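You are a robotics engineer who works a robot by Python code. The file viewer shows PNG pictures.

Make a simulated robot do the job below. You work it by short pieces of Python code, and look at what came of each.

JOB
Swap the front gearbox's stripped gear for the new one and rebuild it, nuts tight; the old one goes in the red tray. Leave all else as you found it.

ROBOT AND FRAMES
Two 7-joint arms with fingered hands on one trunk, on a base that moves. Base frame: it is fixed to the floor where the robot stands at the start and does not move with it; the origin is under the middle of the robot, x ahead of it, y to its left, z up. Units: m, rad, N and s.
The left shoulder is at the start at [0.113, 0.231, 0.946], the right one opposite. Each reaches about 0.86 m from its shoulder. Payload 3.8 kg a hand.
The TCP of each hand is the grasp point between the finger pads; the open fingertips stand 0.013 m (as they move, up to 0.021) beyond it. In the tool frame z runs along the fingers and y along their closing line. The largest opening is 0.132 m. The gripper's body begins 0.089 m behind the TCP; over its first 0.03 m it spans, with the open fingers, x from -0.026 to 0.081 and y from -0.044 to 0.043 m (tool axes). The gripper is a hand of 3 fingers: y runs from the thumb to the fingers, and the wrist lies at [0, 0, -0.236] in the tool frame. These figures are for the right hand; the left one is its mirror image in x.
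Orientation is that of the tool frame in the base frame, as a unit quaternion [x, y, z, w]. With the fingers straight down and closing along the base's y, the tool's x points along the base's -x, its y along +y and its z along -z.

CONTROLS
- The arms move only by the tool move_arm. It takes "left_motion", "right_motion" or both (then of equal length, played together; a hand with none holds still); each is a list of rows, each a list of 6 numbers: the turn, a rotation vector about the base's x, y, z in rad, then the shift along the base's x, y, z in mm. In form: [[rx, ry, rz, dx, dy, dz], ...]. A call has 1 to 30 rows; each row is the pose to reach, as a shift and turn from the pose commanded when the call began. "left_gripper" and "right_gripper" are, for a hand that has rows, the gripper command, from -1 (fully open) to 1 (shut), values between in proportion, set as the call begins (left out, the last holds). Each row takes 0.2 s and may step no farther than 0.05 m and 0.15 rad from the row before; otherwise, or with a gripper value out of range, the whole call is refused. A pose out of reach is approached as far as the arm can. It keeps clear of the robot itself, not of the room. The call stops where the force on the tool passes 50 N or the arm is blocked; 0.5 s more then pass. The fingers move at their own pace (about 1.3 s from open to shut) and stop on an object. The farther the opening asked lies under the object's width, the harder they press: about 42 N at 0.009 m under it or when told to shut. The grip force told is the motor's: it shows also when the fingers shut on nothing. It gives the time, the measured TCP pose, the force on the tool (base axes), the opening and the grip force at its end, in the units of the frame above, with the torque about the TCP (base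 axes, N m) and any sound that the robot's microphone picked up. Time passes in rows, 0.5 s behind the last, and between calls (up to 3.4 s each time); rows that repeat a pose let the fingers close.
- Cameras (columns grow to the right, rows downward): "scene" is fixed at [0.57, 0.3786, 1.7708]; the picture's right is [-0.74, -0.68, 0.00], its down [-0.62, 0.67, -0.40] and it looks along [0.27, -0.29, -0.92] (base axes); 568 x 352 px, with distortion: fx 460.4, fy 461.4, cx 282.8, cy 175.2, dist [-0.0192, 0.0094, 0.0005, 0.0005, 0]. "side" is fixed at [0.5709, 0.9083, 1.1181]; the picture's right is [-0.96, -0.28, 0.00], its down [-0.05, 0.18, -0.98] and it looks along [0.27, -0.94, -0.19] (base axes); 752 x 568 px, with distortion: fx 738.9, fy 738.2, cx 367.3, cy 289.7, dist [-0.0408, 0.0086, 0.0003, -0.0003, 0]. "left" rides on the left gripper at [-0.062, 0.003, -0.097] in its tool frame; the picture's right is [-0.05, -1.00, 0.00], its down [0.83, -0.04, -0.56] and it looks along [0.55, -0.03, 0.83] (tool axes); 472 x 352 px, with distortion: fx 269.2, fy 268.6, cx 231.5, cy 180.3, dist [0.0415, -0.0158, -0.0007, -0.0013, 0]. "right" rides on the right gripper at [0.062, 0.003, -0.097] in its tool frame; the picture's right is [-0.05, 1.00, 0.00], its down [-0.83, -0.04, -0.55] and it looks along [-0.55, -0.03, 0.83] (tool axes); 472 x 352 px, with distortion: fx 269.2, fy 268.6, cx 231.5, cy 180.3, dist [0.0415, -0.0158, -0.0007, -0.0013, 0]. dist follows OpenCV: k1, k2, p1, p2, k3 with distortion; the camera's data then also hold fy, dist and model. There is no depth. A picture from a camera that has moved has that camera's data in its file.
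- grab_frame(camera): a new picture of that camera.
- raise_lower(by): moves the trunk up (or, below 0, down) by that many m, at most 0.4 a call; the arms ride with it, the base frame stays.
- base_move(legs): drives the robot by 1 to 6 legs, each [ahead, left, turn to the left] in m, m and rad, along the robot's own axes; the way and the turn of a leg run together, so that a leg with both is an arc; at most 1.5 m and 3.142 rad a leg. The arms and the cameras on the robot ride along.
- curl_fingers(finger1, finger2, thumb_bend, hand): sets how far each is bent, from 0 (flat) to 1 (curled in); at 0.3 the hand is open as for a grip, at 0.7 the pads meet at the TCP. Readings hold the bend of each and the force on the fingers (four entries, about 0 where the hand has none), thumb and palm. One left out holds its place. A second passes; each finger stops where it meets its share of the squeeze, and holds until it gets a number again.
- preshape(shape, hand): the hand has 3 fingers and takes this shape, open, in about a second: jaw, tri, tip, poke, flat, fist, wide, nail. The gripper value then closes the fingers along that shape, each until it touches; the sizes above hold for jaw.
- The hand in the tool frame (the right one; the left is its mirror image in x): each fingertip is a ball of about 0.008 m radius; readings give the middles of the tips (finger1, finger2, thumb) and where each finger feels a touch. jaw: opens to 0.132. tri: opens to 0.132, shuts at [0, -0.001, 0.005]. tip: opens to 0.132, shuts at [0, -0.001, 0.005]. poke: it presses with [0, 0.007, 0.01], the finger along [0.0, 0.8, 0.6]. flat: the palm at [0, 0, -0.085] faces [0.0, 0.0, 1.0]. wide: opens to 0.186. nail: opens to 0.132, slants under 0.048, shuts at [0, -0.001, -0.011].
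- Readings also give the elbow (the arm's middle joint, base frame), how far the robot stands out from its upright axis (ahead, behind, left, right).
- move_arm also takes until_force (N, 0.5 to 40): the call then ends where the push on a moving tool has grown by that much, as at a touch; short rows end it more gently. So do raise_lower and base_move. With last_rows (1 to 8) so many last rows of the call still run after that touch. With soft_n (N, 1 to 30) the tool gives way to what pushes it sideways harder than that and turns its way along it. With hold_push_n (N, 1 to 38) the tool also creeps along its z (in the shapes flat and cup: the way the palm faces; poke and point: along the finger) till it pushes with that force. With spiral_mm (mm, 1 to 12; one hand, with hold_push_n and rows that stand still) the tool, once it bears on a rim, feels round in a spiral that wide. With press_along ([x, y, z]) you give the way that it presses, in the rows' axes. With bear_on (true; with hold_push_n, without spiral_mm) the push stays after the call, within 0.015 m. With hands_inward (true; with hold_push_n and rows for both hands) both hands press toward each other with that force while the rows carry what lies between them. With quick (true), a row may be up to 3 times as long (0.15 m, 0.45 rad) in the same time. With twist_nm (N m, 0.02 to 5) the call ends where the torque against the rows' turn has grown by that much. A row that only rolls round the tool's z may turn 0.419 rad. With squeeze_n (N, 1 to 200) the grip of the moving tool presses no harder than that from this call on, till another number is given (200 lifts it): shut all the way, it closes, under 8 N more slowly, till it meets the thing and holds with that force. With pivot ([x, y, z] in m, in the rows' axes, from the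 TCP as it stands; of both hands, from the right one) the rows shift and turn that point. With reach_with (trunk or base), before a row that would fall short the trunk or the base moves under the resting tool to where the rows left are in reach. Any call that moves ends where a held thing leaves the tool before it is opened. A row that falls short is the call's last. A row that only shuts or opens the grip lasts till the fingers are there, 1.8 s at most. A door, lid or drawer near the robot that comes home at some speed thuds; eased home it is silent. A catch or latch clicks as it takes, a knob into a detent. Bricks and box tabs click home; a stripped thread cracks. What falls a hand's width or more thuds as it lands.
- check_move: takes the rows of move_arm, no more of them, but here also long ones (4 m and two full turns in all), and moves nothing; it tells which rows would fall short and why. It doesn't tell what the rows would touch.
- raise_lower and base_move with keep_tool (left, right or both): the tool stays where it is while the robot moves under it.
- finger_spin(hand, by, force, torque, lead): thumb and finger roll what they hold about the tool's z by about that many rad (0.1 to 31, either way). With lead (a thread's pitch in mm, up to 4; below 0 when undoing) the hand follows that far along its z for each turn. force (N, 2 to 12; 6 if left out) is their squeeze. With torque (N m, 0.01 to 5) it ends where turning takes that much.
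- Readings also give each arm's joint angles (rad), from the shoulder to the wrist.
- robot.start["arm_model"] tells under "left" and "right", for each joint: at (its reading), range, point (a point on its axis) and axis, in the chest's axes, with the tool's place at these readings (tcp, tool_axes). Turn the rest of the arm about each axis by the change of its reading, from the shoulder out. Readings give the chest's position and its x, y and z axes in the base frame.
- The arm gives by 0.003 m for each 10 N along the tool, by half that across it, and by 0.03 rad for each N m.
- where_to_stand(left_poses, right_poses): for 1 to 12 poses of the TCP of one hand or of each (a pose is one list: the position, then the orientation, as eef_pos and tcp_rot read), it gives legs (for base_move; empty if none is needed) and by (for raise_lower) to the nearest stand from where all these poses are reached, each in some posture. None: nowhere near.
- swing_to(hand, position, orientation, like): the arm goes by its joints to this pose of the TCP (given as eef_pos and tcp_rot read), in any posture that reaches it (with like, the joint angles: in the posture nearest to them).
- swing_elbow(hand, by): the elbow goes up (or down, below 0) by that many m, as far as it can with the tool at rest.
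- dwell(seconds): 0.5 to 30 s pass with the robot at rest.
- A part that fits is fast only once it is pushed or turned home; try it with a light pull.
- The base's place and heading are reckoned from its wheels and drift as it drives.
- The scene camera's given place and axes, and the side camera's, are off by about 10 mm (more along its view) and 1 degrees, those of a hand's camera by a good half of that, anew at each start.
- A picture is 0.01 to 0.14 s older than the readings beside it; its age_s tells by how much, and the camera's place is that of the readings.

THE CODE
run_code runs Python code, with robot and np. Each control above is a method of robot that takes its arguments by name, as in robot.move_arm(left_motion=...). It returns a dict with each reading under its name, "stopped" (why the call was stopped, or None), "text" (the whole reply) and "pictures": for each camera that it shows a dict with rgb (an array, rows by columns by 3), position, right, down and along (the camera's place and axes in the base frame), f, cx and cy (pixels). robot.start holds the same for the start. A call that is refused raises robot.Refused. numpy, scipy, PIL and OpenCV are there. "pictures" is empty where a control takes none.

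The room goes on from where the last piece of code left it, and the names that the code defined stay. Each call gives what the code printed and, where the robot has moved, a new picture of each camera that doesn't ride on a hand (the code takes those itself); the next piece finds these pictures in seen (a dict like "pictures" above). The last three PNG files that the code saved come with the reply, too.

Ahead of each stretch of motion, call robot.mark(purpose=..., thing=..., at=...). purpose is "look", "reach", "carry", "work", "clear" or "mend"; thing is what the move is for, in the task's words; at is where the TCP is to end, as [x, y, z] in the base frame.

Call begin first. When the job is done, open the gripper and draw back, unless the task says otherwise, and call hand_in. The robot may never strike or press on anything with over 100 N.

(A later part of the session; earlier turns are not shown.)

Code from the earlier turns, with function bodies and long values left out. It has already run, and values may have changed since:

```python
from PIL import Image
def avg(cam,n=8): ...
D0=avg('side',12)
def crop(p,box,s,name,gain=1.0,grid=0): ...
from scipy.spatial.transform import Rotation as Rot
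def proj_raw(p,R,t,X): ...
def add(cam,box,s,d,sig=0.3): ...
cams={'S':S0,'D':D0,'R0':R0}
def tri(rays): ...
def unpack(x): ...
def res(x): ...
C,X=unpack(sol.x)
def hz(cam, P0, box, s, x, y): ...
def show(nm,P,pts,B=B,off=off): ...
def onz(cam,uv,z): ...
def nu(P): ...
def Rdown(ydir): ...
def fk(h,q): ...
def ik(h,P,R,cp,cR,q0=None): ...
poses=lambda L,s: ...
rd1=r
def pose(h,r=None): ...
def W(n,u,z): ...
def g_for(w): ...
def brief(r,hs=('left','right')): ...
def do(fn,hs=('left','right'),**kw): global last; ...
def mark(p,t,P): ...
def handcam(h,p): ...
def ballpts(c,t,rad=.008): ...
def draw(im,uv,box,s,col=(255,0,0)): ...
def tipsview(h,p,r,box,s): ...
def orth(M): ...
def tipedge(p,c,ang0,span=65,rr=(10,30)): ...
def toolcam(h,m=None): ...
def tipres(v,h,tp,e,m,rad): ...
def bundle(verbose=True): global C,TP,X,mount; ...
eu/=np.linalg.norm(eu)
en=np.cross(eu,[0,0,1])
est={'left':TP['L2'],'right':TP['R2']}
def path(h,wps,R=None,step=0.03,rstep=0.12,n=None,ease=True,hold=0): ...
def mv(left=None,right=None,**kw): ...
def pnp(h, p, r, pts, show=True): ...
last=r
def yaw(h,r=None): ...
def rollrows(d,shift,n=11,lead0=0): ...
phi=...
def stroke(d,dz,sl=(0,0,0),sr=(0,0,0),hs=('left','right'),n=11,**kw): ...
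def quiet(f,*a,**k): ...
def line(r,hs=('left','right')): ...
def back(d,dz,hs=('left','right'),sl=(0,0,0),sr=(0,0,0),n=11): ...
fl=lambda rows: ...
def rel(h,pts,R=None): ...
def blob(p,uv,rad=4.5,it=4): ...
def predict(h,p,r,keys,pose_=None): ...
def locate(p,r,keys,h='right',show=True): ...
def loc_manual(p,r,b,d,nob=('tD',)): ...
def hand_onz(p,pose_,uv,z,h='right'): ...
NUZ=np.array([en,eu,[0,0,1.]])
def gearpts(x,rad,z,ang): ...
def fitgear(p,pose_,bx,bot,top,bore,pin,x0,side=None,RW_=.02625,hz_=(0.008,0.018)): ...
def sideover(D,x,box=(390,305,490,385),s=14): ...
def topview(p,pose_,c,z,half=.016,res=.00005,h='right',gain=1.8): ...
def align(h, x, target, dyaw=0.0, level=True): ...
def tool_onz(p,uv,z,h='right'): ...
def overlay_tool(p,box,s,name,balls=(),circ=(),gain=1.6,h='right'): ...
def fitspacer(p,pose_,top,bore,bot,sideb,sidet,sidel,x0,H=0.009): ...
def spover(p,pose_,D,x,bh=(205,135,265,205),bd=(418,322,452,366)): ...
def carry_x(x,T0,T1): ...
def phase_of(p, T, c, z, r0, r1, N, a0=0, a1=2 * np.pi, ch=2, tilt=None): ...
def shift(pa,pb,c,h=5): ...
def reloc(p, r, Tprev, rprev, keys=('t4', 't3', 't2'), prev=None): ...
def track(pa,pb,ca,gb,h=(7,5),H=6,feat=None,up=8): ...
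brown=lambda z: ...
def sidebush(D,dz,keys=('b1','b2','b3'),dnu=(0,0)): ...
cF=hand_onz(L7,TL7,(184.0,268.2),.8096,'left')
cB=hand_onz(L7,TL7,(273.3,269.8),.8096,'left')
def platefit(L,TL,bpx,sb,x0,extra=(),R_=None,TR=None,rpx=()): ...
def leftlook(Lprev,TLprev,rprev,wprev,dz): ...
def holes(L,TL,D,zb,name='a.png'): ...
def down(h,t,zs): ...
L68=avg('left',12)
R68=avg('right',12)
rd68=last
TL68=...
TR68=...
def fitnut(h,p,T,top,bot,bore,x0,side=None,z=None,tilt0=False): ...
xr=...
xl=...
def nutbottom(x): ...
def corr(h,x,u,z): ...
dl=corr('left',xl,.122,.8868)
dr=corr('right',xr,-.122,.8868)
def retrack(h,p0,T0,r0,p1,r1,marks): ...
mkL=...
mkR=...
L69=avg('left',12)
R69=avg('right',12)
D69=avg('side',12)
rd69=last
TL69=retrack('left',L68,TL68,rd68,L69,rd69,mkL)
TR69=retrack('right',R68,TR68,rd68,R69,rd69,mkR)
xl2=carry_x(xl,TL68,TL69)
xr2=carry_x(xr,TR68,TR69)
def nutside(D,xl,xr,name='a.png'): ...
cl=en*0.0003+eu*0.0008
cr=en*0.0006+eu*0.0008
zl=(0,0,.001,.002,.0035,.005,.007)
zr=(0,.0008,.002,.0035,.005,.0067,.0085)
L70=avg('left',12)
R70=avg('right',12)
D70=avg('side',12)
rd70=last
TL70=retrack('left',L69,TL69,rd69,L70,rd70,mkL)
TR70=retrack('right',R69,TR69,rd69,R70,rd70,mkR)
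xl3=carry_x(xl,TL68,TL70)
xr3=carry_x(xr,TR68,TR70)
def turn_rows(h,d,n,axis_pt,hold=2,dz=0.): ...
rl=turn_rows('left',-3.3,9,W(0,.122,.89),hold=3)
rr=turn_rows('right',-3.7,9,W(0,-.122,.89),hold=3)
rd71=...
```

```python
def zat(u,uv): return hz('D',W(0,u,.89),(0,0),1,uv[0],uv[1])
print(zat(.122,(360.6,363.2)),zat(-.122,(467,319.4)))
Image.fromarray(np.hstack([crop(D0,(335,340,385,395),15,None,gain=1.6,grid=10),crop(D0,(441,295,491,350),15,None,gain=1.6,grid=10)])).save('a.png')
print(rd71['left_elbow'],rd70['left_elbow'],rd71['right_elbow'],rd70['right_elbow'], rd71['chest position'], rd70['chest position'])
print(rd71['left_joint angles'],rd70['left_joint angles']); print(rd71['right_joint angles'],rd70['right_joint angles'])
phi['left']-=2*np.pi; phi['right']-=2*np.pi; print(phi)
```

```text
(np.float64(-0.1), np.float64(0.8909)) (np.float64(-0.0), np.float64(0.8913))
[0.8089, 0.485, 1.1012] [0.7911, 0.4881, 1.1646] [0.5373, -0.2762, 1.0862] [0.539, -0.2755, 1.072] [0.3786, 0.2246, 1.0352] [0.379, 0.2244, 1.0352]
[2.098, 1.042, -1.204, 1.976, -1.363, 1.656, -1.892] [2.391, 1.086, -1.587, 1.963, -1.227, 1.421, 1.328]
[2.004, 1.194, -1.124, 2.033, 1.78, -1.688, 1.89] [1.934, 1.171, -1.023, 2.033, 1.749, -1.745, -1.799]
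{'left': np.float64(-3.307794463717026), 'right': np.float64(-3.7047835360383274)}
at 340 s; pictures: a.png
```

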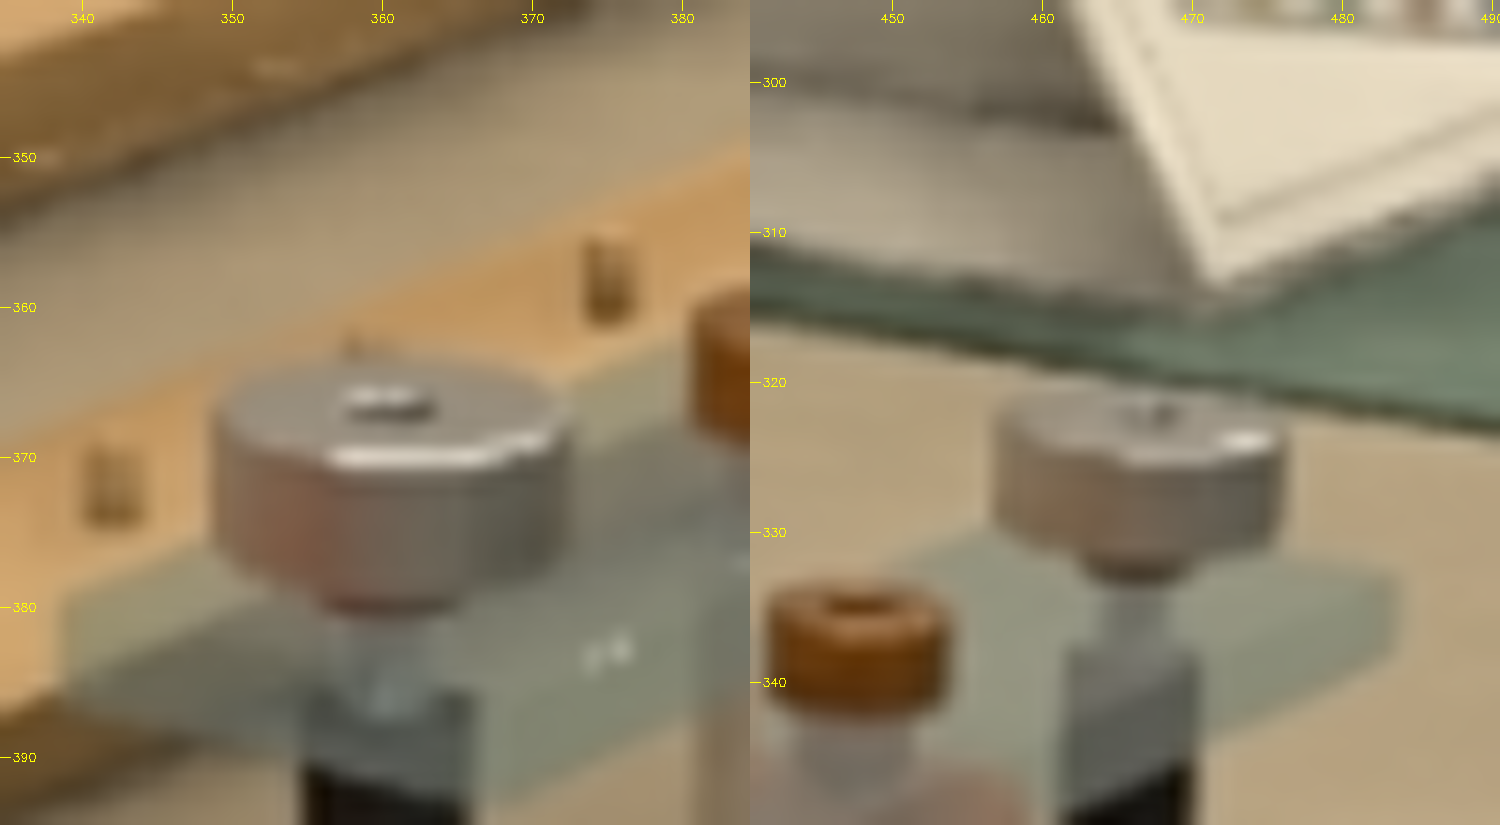

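```python
US={'left':.122,'right':-.122}; BIAS={'left':W(-.0004,0,-.0005)-W(0,0,0),'right':W(.0008,.0002,-.0004)-W(0,0,0)}
PHI_HI={'left':0.84,'right':0.42}; PHI_LO={'left':-3.35,'right':-3.77}
def err(h,ztop): return 1000*(W(0,US[h],max(ztop+.002,.8892))-(pose(h)[0]-BIAS[h]))
def rewind(ztop,hs=('left','right'),to=None,gain=.8,n=11):
    rows={}
    for h in hs:
        d=(to or PHI_HI)[h]-phi[h]; s=err(h,ztop[h])*gain
        rows[h]=[[0.]*6]+[[0.,0.,float(d*k/n),*map(float,s*min(1,k/3))] for k in range(1,n+1)]; phi[h]+=d
    r=quiet(mv,**rows,**{h+'_gripper':g_for(.031) for h in hs}); line(r,hs); return r
def screw(ztop,hs=('left','right'),d=-4.19,dz=-0.55,n=11,sq=8,gain=.5,**kw):
    rows={}
    for h in hs:
        s=err(h,ztop[h])*gain
        rows[h]=[[0.,0.,0.,*map(float,s)]]*2+[[0.,0.,float(d*k/n),float(s[0]),float(s[1]),float(s[2]+dz*k/n)] for k in range(1,n+1)]
    r=quiet(mv,**rows,**{h+'_gripper':1.0 for h in hs},squeeze_n=sq,**kw); line(r,hs)
    for h in hs:
        want=phi[h]+d; y=yaw(h,r)
        cands=y+2*np.pi*np.arange(-2,3); ok=[c for c in cands if want-.1<=c<=phi[h]+.1]; phi[h]=float(ok[0]) if ok else want
    print('   phi',{k:round(v,2) for k,v in phi.items()}); return r
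def look_nuts(name='a.png'):
    D=avg('side',12); Image.fromarray(np.hstack([crop(D,(340,350,380,390),18,None,gain=1.6,grid=5),crop(D,(446,305,486,345),18,None,gain=1.6,grid=5)])).save(name); return D
zt={'left':.8908,'right':.8908}
mark('work','nuts',W(0,.122,.892))
r=rewind(zt)
D72=look_nuts('a.png')
r=screw(zt,dz=-1.0,sq=10)
D73=look_nuts('b.png'); L73=avg('left',4); R73=avg('right',4)
Image.fromarray(np.hstack([crop(L73,(170,95,300,225),5,None),crop(R73,(170,95,300,225),5,None)])).save('c.png')
```

```text
t 343.5  | l [-0.0002  0.1228  0.8891] F [-0.1  0.2 -1.1] Mz 0.00 op 0.0310 g 0 | r [ 0.0026 -0.1206  0.8905] F [0.1 0.7 0.6] Mz 0.00 op 0.0305 g 0
t 346.7  | l [0.     0.1212 0.8914] F [ 1.1 -3.4  0.4] Mz 0.02 op 0.0186 g 10 | r [-0.0006 -0.1225  0.8909] F [-3.3  0.6  0.1] Mz 0.01 op 0.0163 g 10
   phi {'left': -3.35, 'right': -3.77}
at 347 s; pictures: scene, side, a.png, b.png, c.png
```

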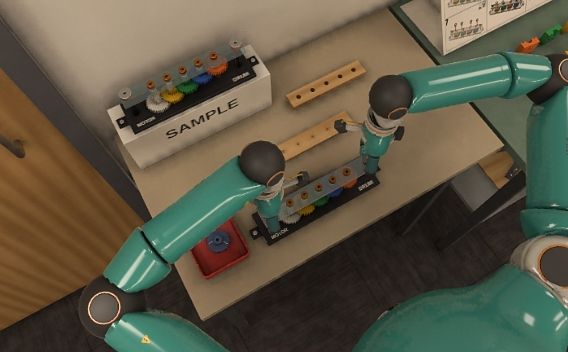

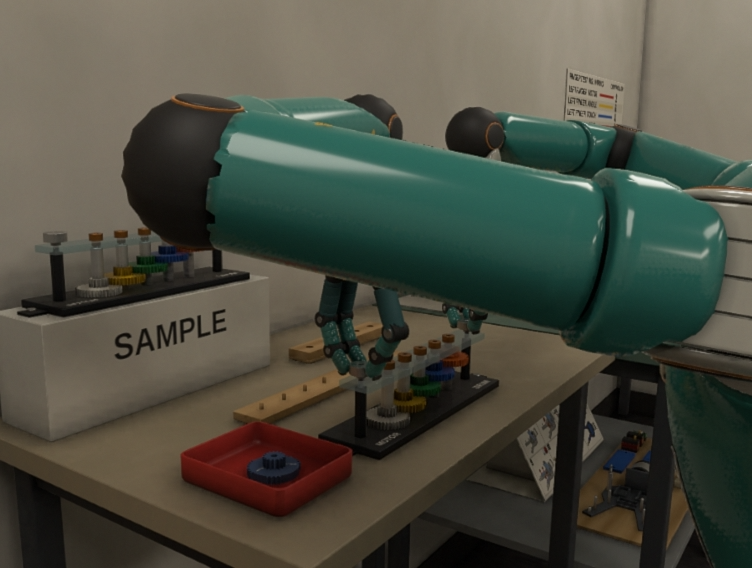

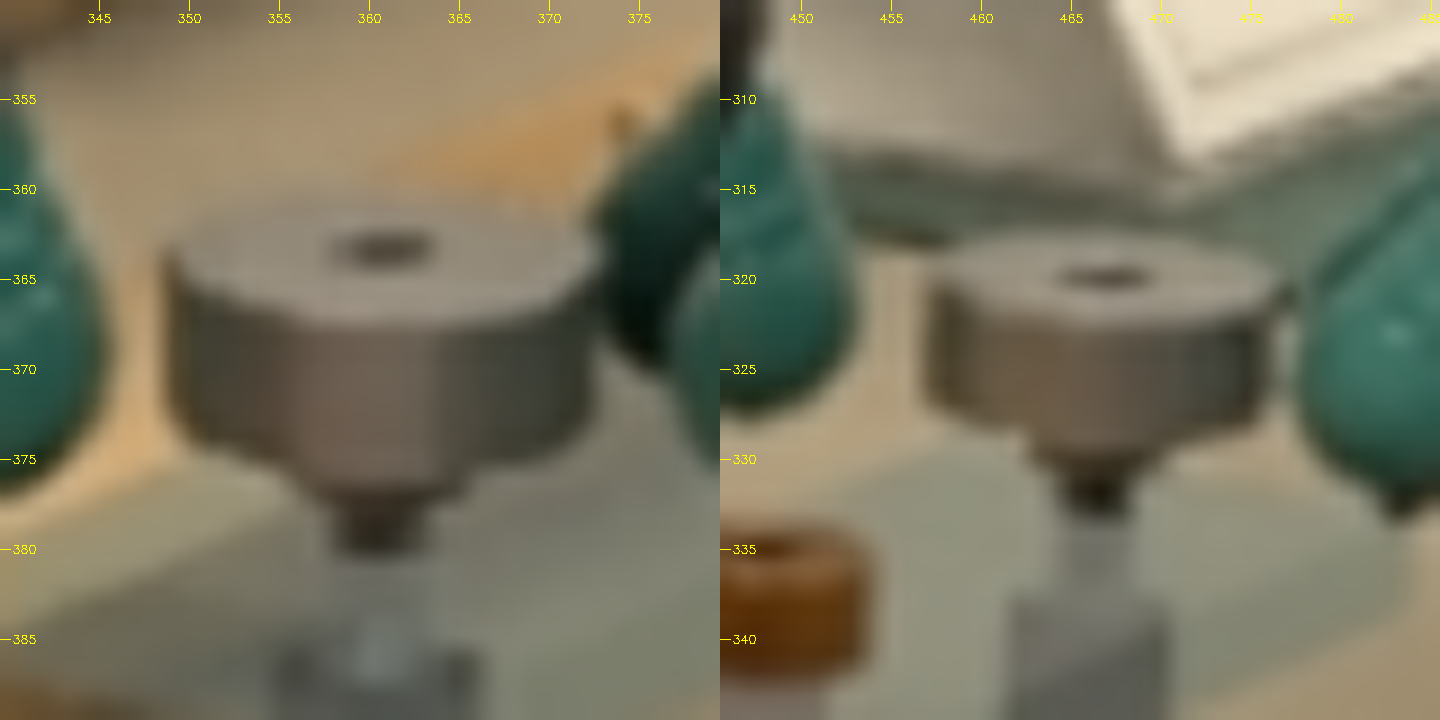

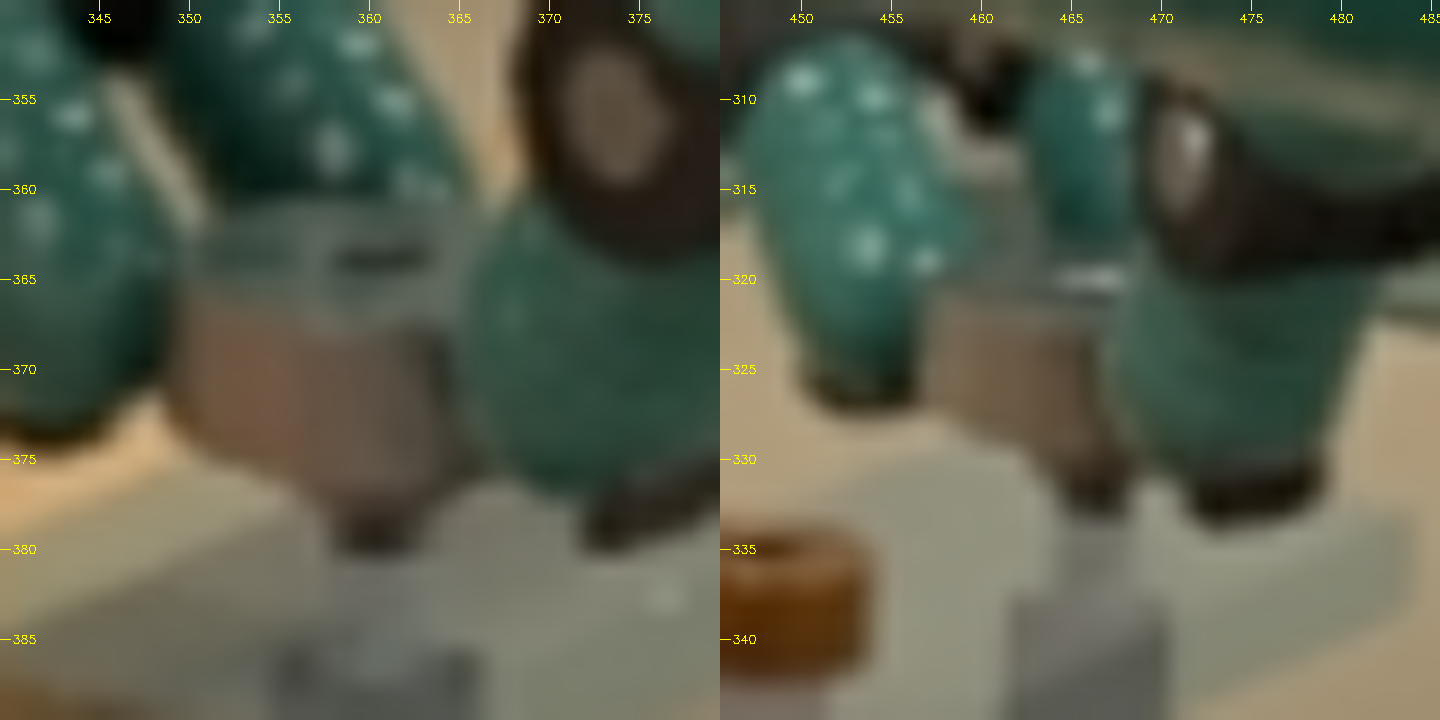

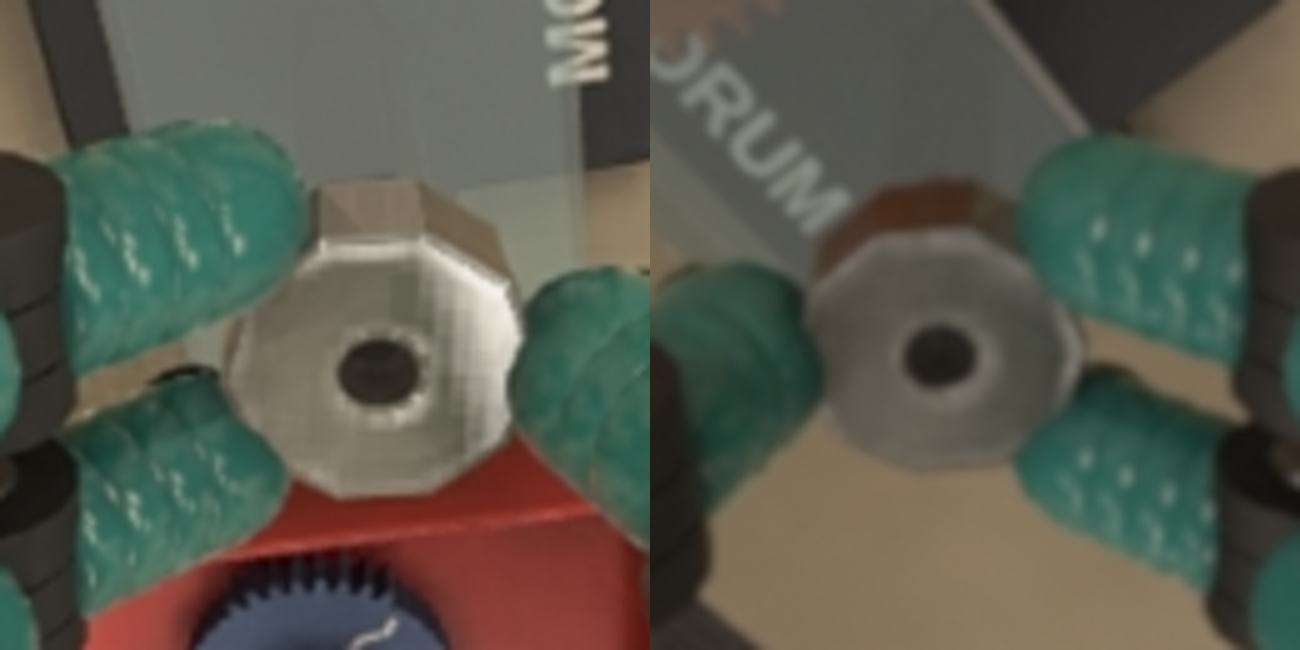

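```python
def nut_z(D):
    o={}
    for h,c,hh,z0_,sc in (('left',(360.6,366.0),(8,6),.8907,.92),('right',(466.8,322.0),(7,5),.8907,.72)):
        q,s_=track(D72,D,c,np.array(c)+[0,1.5],h=hh,H=3); o[h]=z0_-(q[1]-c[1])/sc/1000; print('   ',h,'top %.4f'%o[h],'dx %.2f'%(q[0]-c[0]),round(float(s_),2),end='')
    print(); return o
nut_z(D0)
zt={'left':.8902,'right':.8902}; ims=[]
mark('work','nuts',W(0,.122,.891))
for i in range(3):
    r=rewind(zt)
    if r['stopped']: break
    D=look_nuts('a.png'); ims.append(np.array(Image.open('a.png'))[::2,::2]); zt=nut_z(D)
    r=screw(zt,sq=8)
    zt={h:v-.00053 for h,v in zt.items()}
    if r['stopped'] or max(abs(r[h+'_moment'][2]) for h in US)>0.07: break
Image.fromarray(np.vstack(ims)).save('a.png')
```

```text
left top 0.8868 dx 0.75 0.89    right top 0.8865 dx 0.62 0.9
t 350.6  | l [-0.0021  0.1222  0.8925] F [ 0.5 -0.   0.6] Mz -0.02 op 0.0321 g 0 | r [ 0.0018 -0.1217  0.8923] F [-0.1 -0.7  0.1] Mz 0.00 op 0.0310 g 0
    left top 0.8902 dx 0.00 0.99    right top 0.8902 dx -0.12 0.98
t 354.7  | l [0.0006 0.1221 0.8906] F [ 0.2 -1.4  0.8] Mz 0.04 op 0.0179 g 8 | r [-0.0007 -0.121   0.8918] F [-4.9 -2.7  0. ] Mz -0.02 op 0.0185 g 8
   phi {'left': -3.35, 'right': -3.77}
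t 358.8  | l [0.0007 0.1226 0.8906] F [0.1 0.  0.4] Mz -0.01 op 0.0306 g 0 | r [ 0.0022 -0.1221  0.8896] F [-0.4 -0.7  0.3] Mz -0.03 op 0.0291 g 0
    left top 0.8896 dx -0.12 0.98    right top 0.8893 dx -0.12 0.97
t 362.1  | l [-0.0014  0.1208  0.8911] F [ 0.8 -4.1  0.4] Mz 0.01 op 0.0166 g 8 | r [ 0.0007 -0.121   0.8913] F [-5.  1.  0.] Mz -0.01 op 0.0163 g 8
   phi {'left': -3.35, 'right': -3.77}
t 366.6  | l [-0.0027  0.1234  0.8901] F [-0.3  0.   0. ] Mz 0.02 op 0.0289 g 0 | r [ 0.0023 -0.1231  0.8888] F [ 0.1  0.3 -0.2] Mz 0.04 op 0.0291 g 0
    left top 0.8889 dx 0.12 0.99    right top 0.8888 dx 0.25 0.97
t 369.6  | l [-0.0004  0.1215  0.8896] F [-3.1  0.5 -0.1] Mz 0.02 op 0.0155 g 8 | r [ 0.001  -0.1228  0.8907] F [-4.3 -0.3 -0.4] Mz 0.03 op 0.0168 g 8
   phi {'left': -3.34, 'right': -3.77}
at 370 s; pictures: scene, side, a.png
```

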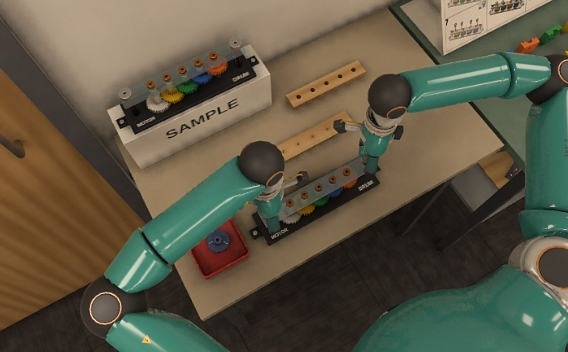

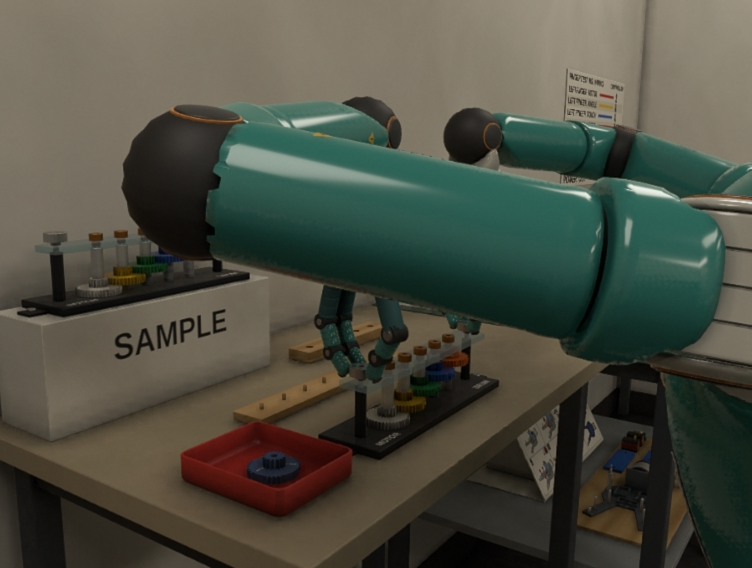

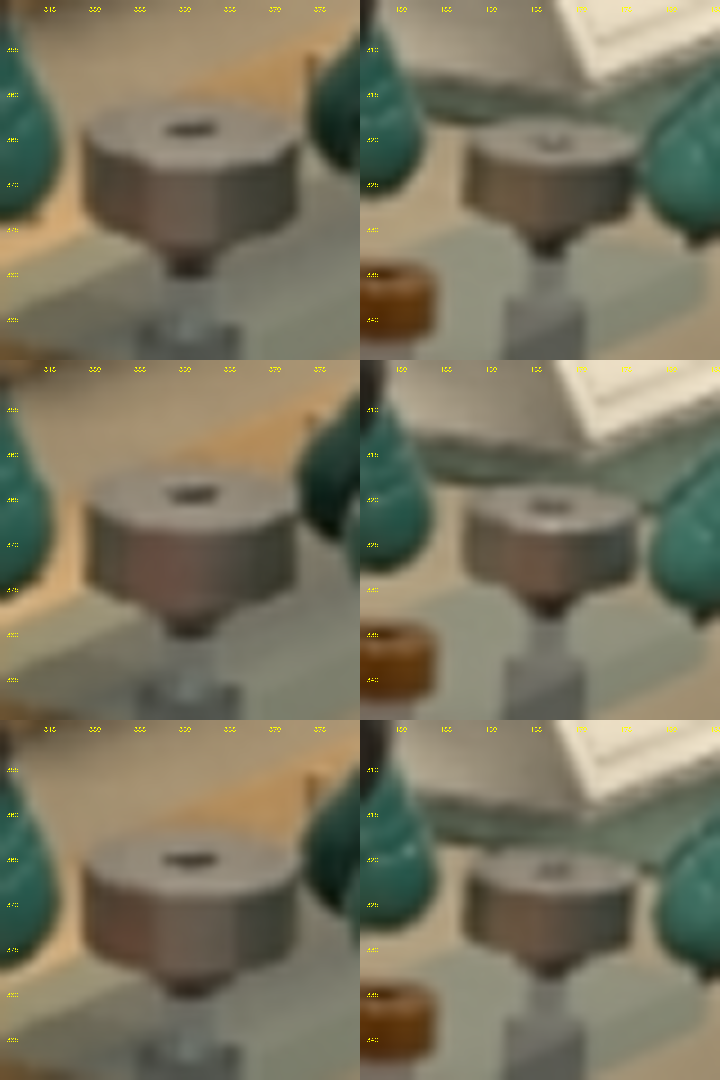

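```python
mark('work','nuts',W(0,.122,.8895))
up=lambda zt:{h:v+.0015 for h,v in zt.items()}
r=rewind(up(zt)); D=look_nuts('a.png'); zt=nut_z(D)
r=screw(zt,sq=8,twist_nm=0.08)
zt={h:v-.0006 for h,v in zt.items()}
if not r['stopped']:
    r=rewind(up(zt)); D74=look_nuts('b.png'); zt=nut_z(D74)
Image.fromarray(np.hstack([crop(D0,(340,350,380,390),18,None,gain=1.6,grid=5),crop(D0,(446,305,486,345),18,None,gain=1.6,grid=5)])).save('c.png')
```

```text
t 373.9  | l [0.0014 0.1226 0.8911] F [0.2 0.6 0.4] Mz 0.00 op 0.0312 g 0 | r [ 0.0017 -0.1215  0.8893] F [-0.5  0.6  0.4] Mz 0.00 op 0.0298 g 0
    left top 0.8883 dx -0.12 0.98    right top 0.8881 dx 0.00 0.97
t 377.1  | l [-0.0023  0.1219  0.8916] F [-1.8 -3.3  0.9] Mz 0.02 op 0.0184 g 8 | r [ 0.0002 -0.1227  0.8898] F [-1.7 -2.9  0.3] Mz 0.05 op 0.0183 g 8
   phi {'left': -3.36, 'right': -3.77}
t 381.6  | l [0.0005 0.1226 0.8893] F [-1.   0.1  0. ] Mz 0.01 op 0.0308 g 0 | r [ 0.0002 -0.12    0.8911] F [-0.8  0.3  0.8] Mz 0.01 op 0.0303 g 0
    left top 0.8876 dx -0.25 0.98    right top 0.8874 dx 0.25 0.95
at 382 s; pictures: scene, side, a.png, b.png, c.png
```

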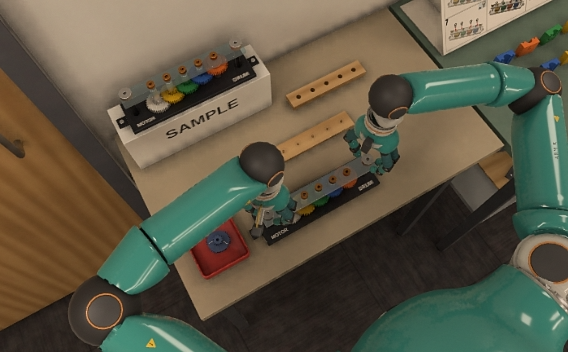

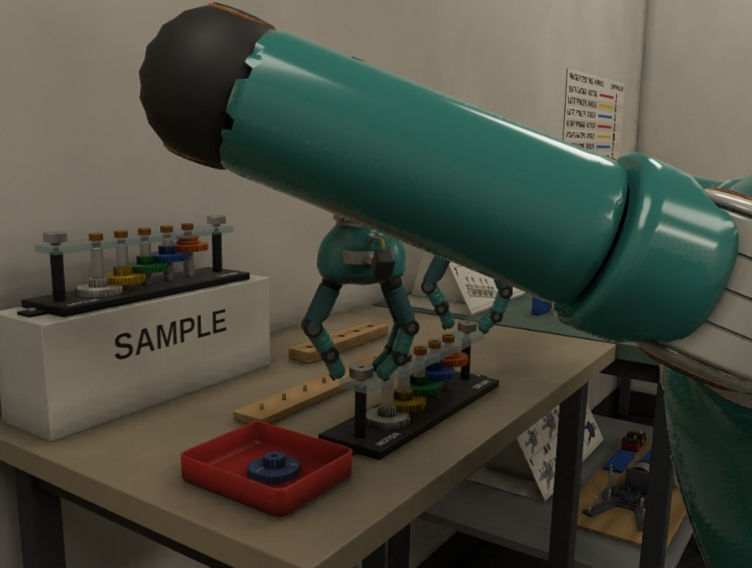

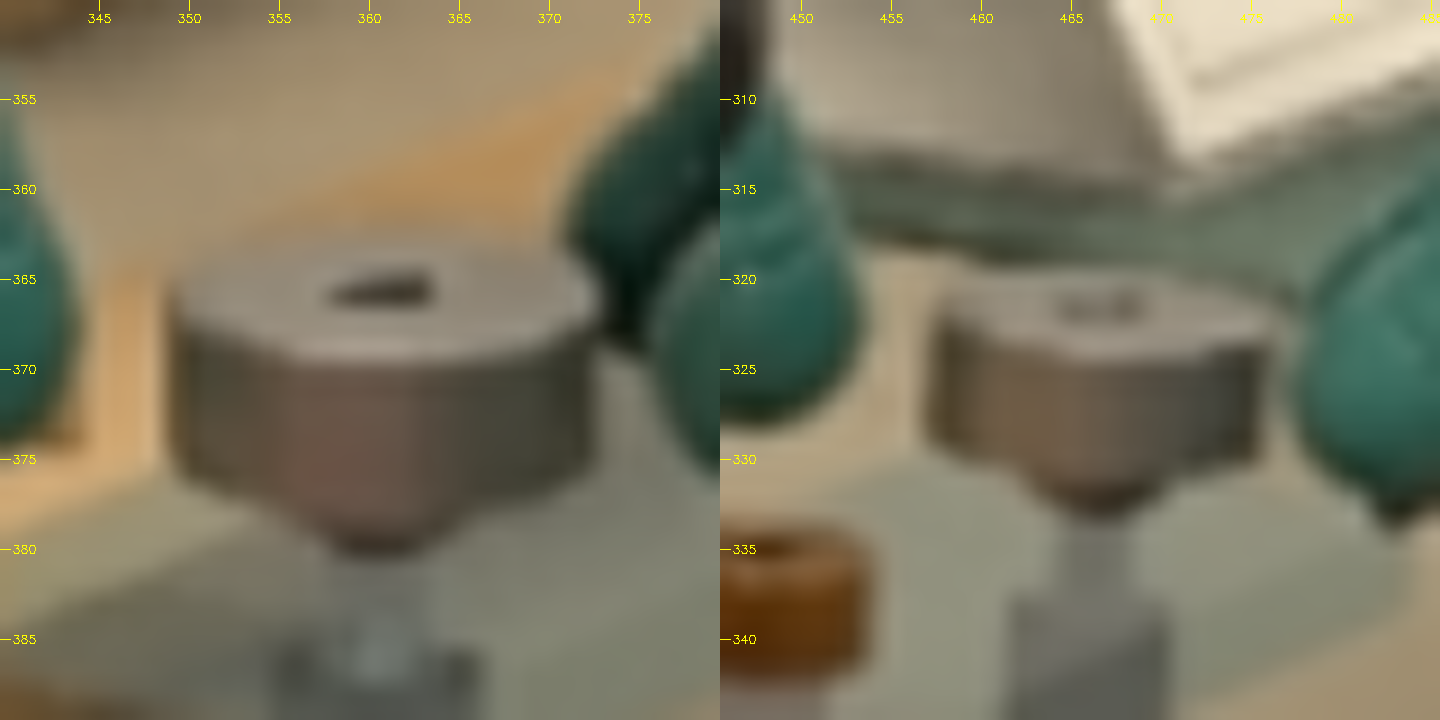

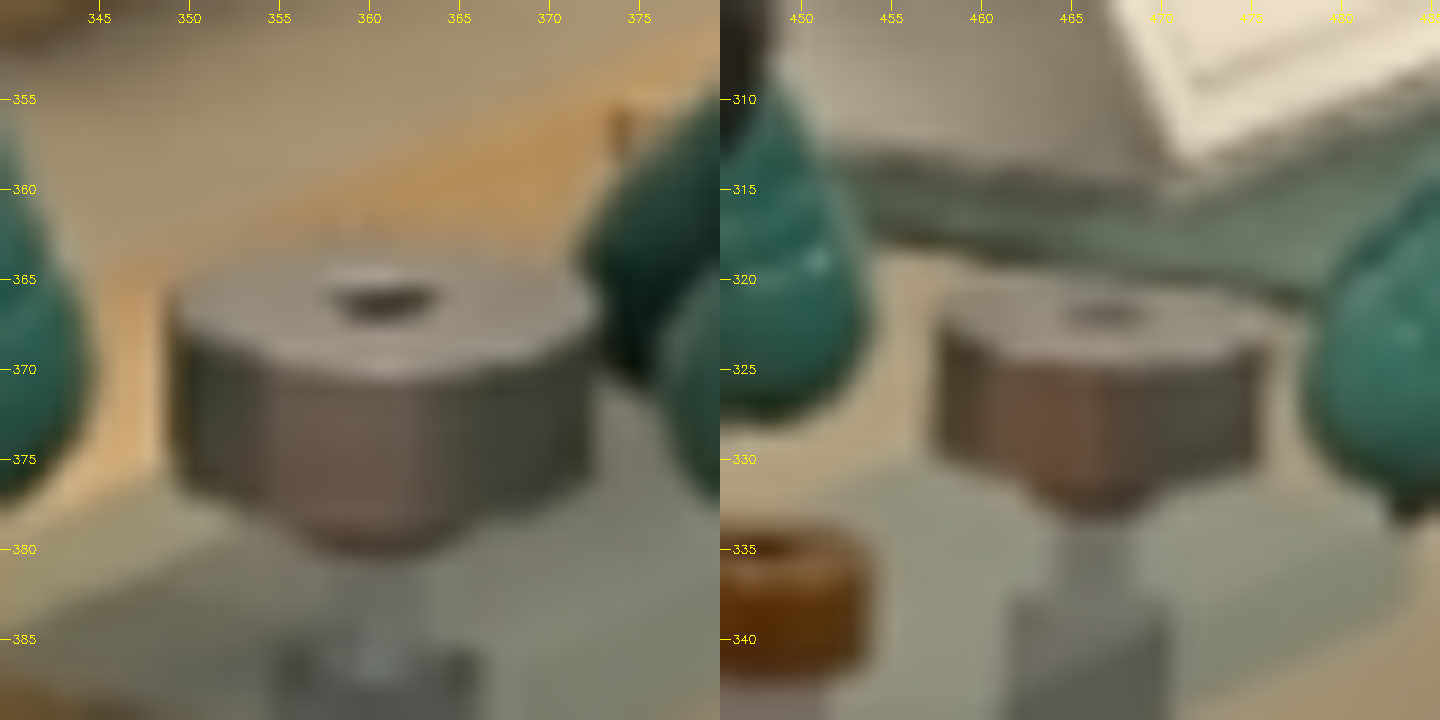

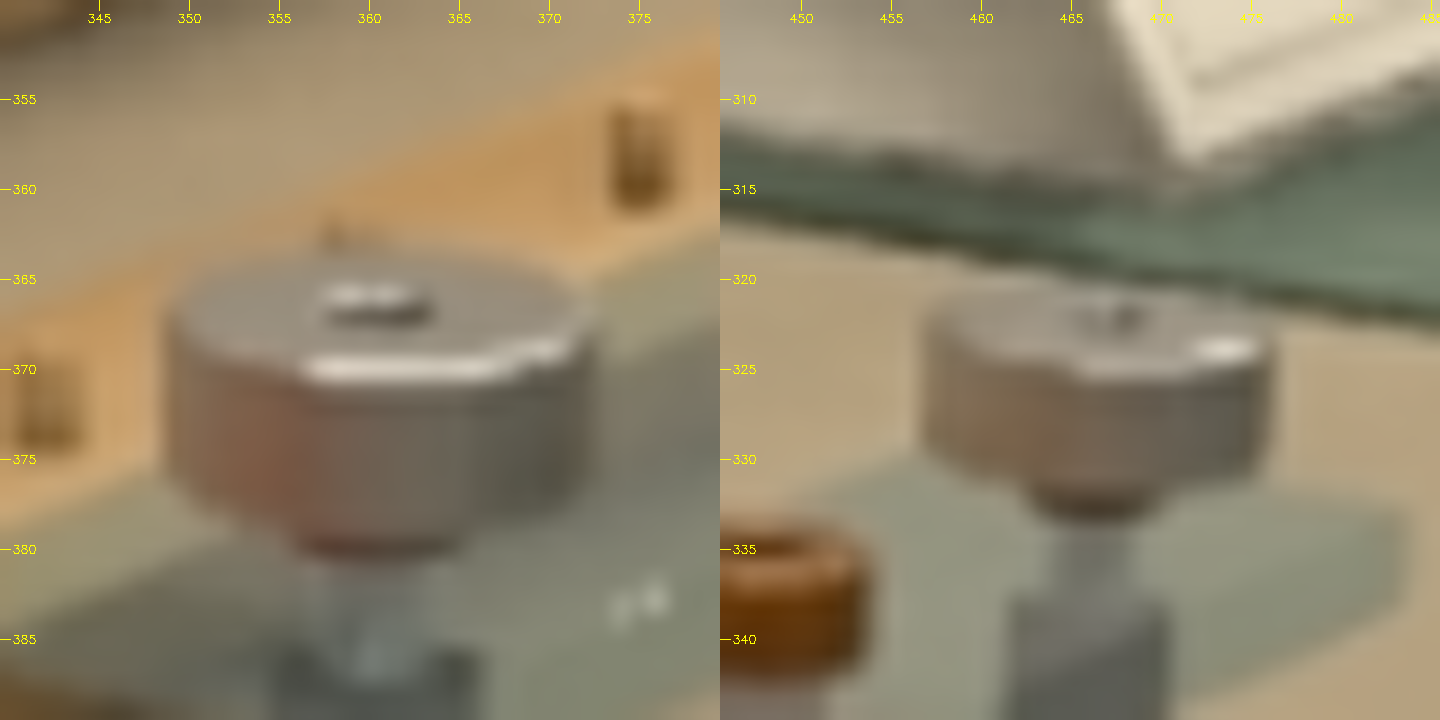

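```python
mark('work','nuts',W(0,.122,.8892))
r=screw(zt,sq=12,n=20,dz=-0.5,gain=.7,twist_nm=0.07)
print({h:(r[h+'_moment'],r[h+'_finger forces']) for h in US})
L75=avg('left',4); R75=avg('right',4); rd75=last
Image.fromarray(np.hstack([crop(L75,(170,95,300,225),5,None),crop(R75,(170,95,300,225),5,None)])).save('c.png')
D75=look_nuts('a.png')
```

```text
t 386.2 stopped in row 20 (right hand): the torque grew by the amount asked; the commanded pose is now the measured one | l [0.0003 0.121  0.8889] F [-1.4 -0.8  0.1] Mz 0.00 op 0.0180 g 12 | r [ 0.0004 -0.1226  0.8885] F [ 0.4 -4.1  0.1] Mz 0.07 op 0.0170 g 12
   phi {'left': -2.72, 'right': -3.14}
{'left': ([-0.02, 0.01, 0.0], [4.8, 4.3, 0.0, 0.0, 10.8, 0.0]), 'right': ([-0.01, -0.01, 0.07], [6.9, 5.9, 0.1, 0.0, 11.9, 0.0])}
at 386 s; pictures: scene, side, c.png, a.png
```

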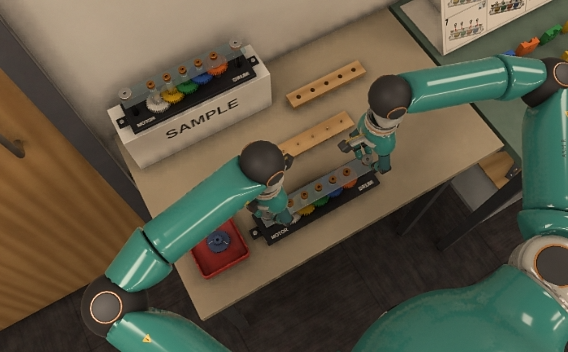

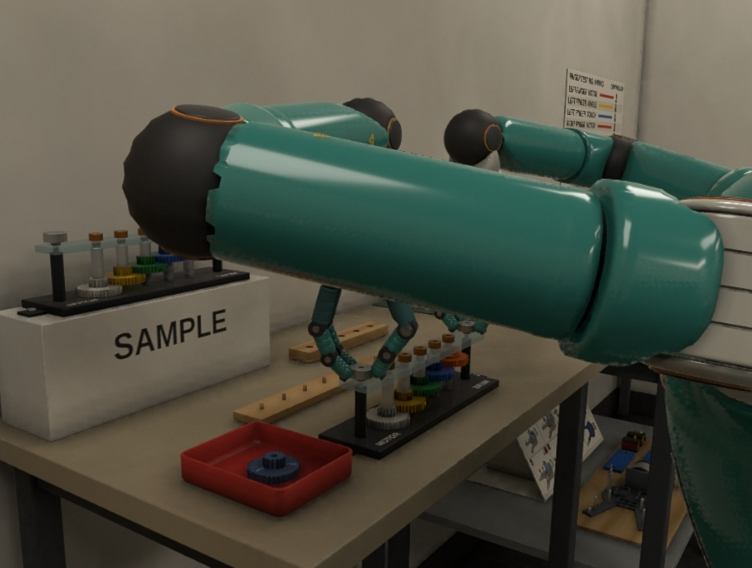

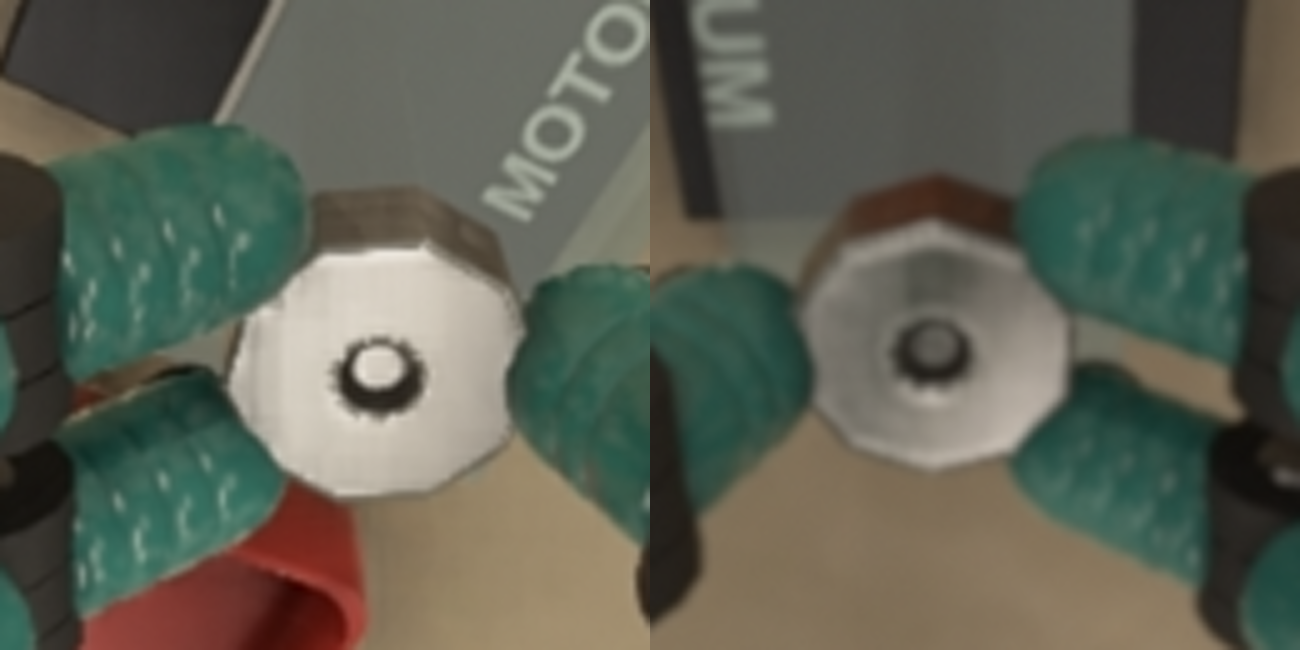

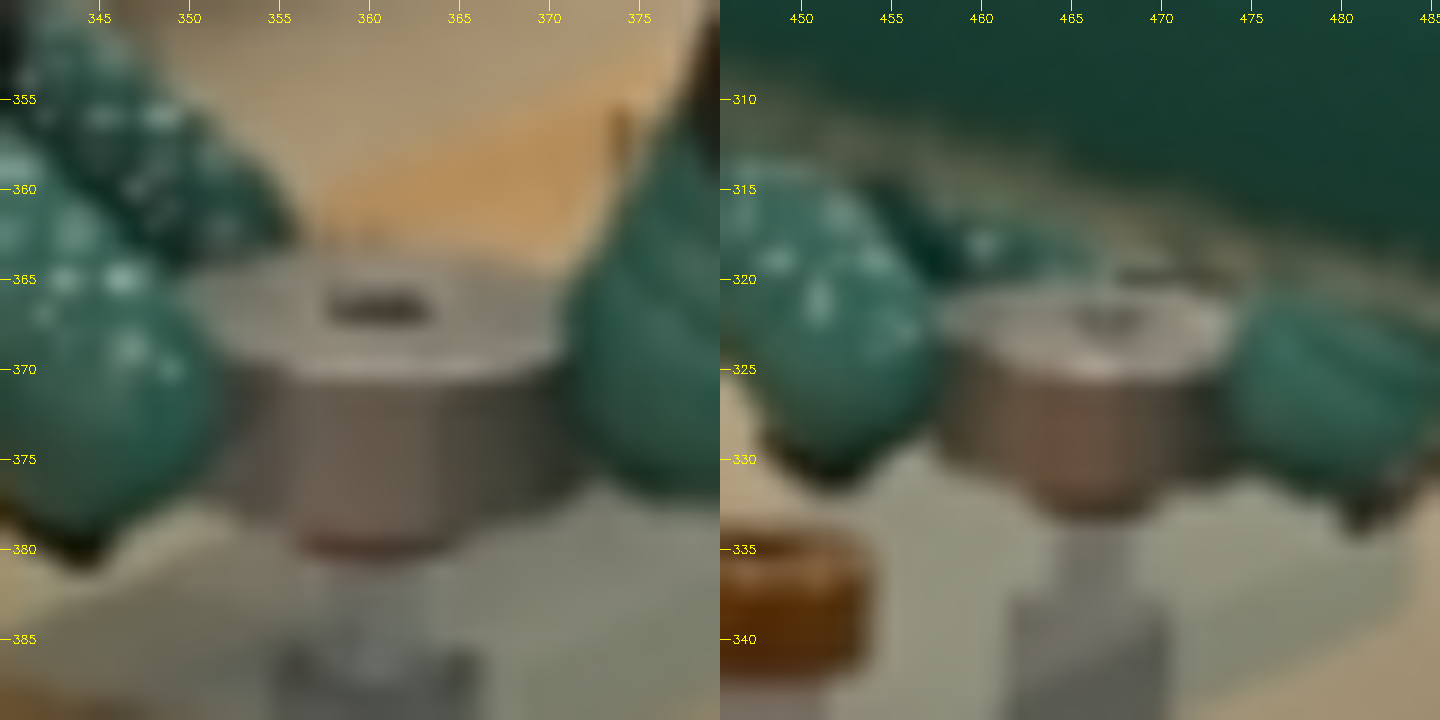

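```python
def twist(h,d,n,tw,sq=None,hold=0):
    y0=yaw(h)
    kw={} if sq is None else {'squeeze_n':sq,h+'_gripper':1.0}
    rows=[[0.]*6]*hold+[[0.,0.,float(d*k/n),0.,0.,0.] for k in range(1,n+1)]
    if tw: kw['twist_nm']=tw
    r=quiet(mv,**{h:rows},**kw); line(r,(h,)); dy=(yaw(h)-y0+np.pi)%(2*np.pi)-np.pi; phi[h]+=dy
    print('   turned %.3f phi %.2f'%(dy,phi[h]),r[h+'_moment'],r[h+'_finger forces'],r.get(h+"_touch")); return r
mark('work','nuts',W(0,.122,.8892))
r=twist('left',-1.3,10,0.07)
L76=avg('left',4); Image.fromarray(np.hstack([crop(L75,(170,95,300,225),5,None),crop(L76,(170,95,300,225),5,None)])).save('c.png')
```

```text
t 388.1 stopped in row 6 (left hand): the torque grew by the amount asked; the commanded pose is now the measured one | l [-0.      0.1207  0.8889] F [-0.9 -0.3  0.5] Mz -0.01 op 0.0180 g 12
   turned -0.688 phi -3.41 [0.02, 0.05, -0.01] [5.0, 5.7, 0.1, 0.1, 10.2, 0.0] [[-0.0085, 0.0093, 0.005], [0.0079, 0.0097, 0.0055], [0.0008, -0.0128, 0.0041]]
at 388 s; pictures: scene, side, c.png
```

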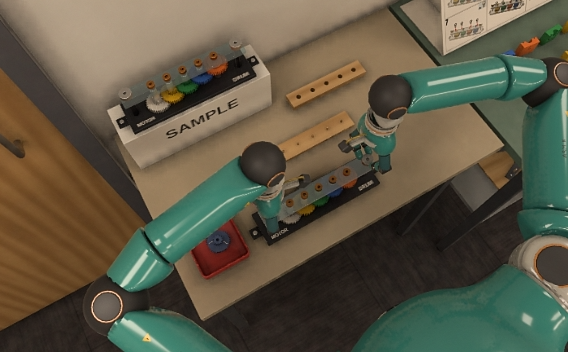

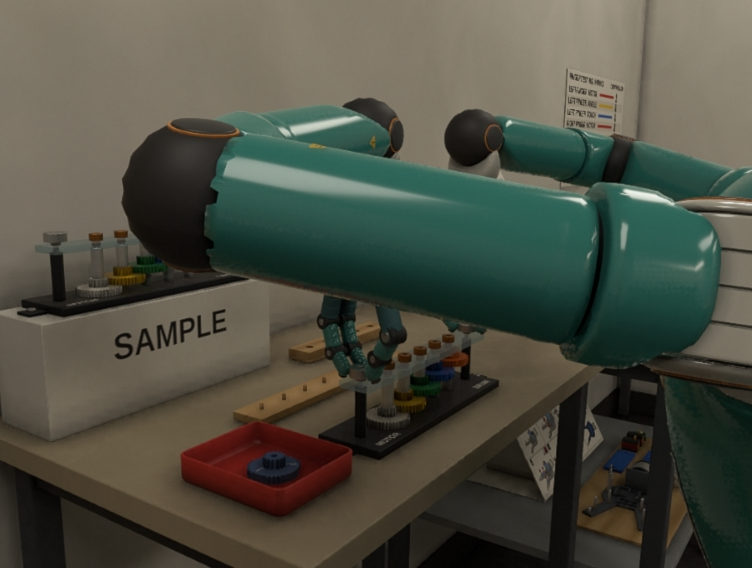

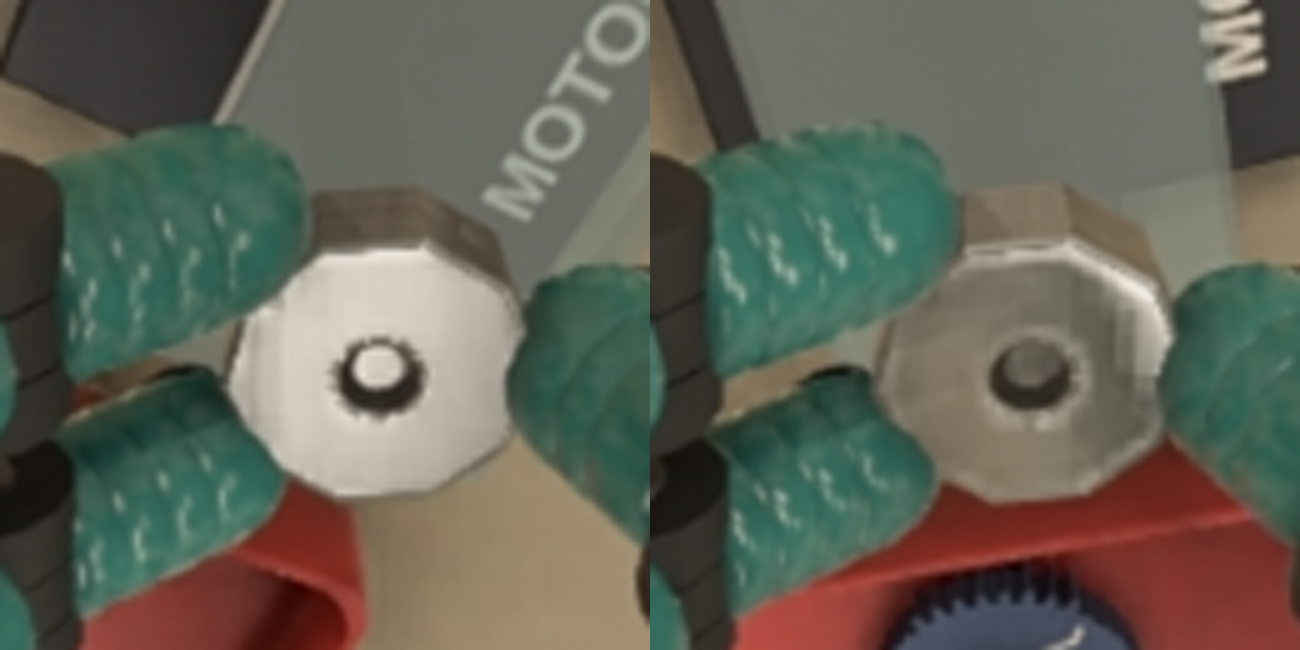

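```python
def meanM(n=16):
    fr=[robot.grab_frame(camera='scene') for _ in range(n)]
    if 'left_moment' not in fr[0]: print(fr[0].keys()); return
    print('   mean Mz',{h:round(float(np.mean([f[h+'_moment'][2] for f in fr])),3) for h in US},'t',fr[-1].get('time'))
meanM()
mark('work','nuts',W(0,.122,.8892))
r=twist('left',-0.6,12,0.15,sq=25,hold=1)
meanM()
L77=avg('left',4); Image.fromarray(np.hstack([crop(L76,(170,95,300,225),5,None),crop(L77,(170,95,300,225),5,None)])).save('c.png')
print([k for k in r if k not in rd1])
```

```text
dict_keys(['stopped', 'text', 'taken', 'pictures'])
t 392.5 stopped in row 10 (left hand): the torque grew by the amount asked; the commanded pose is now the measured one | l [0.0002 0.1217 0.8879] F [-0.6  0.4  0.4] Mz 0.14 op 0.0184 g 25
   turned -0.415 phi -3.83 [-0.04, -0.04, 0.14] [12.3, 15.1, 0.0, 0.0, 23.3, 0.1] [[-0.0083, 0.0092, 0.0044], [0.0076, 0.0098, 0.0051], [0.0014, -0.013, 0.0031]]
dict_keys(['stopped', 'text', 'taken', 'pictures'])
['left_touch', 'right_touch', "left joints allow a turn about the tool's z of", 'stopped in row 10 (left hand)']
at 392 s; pictures: scene, side, c.png
```

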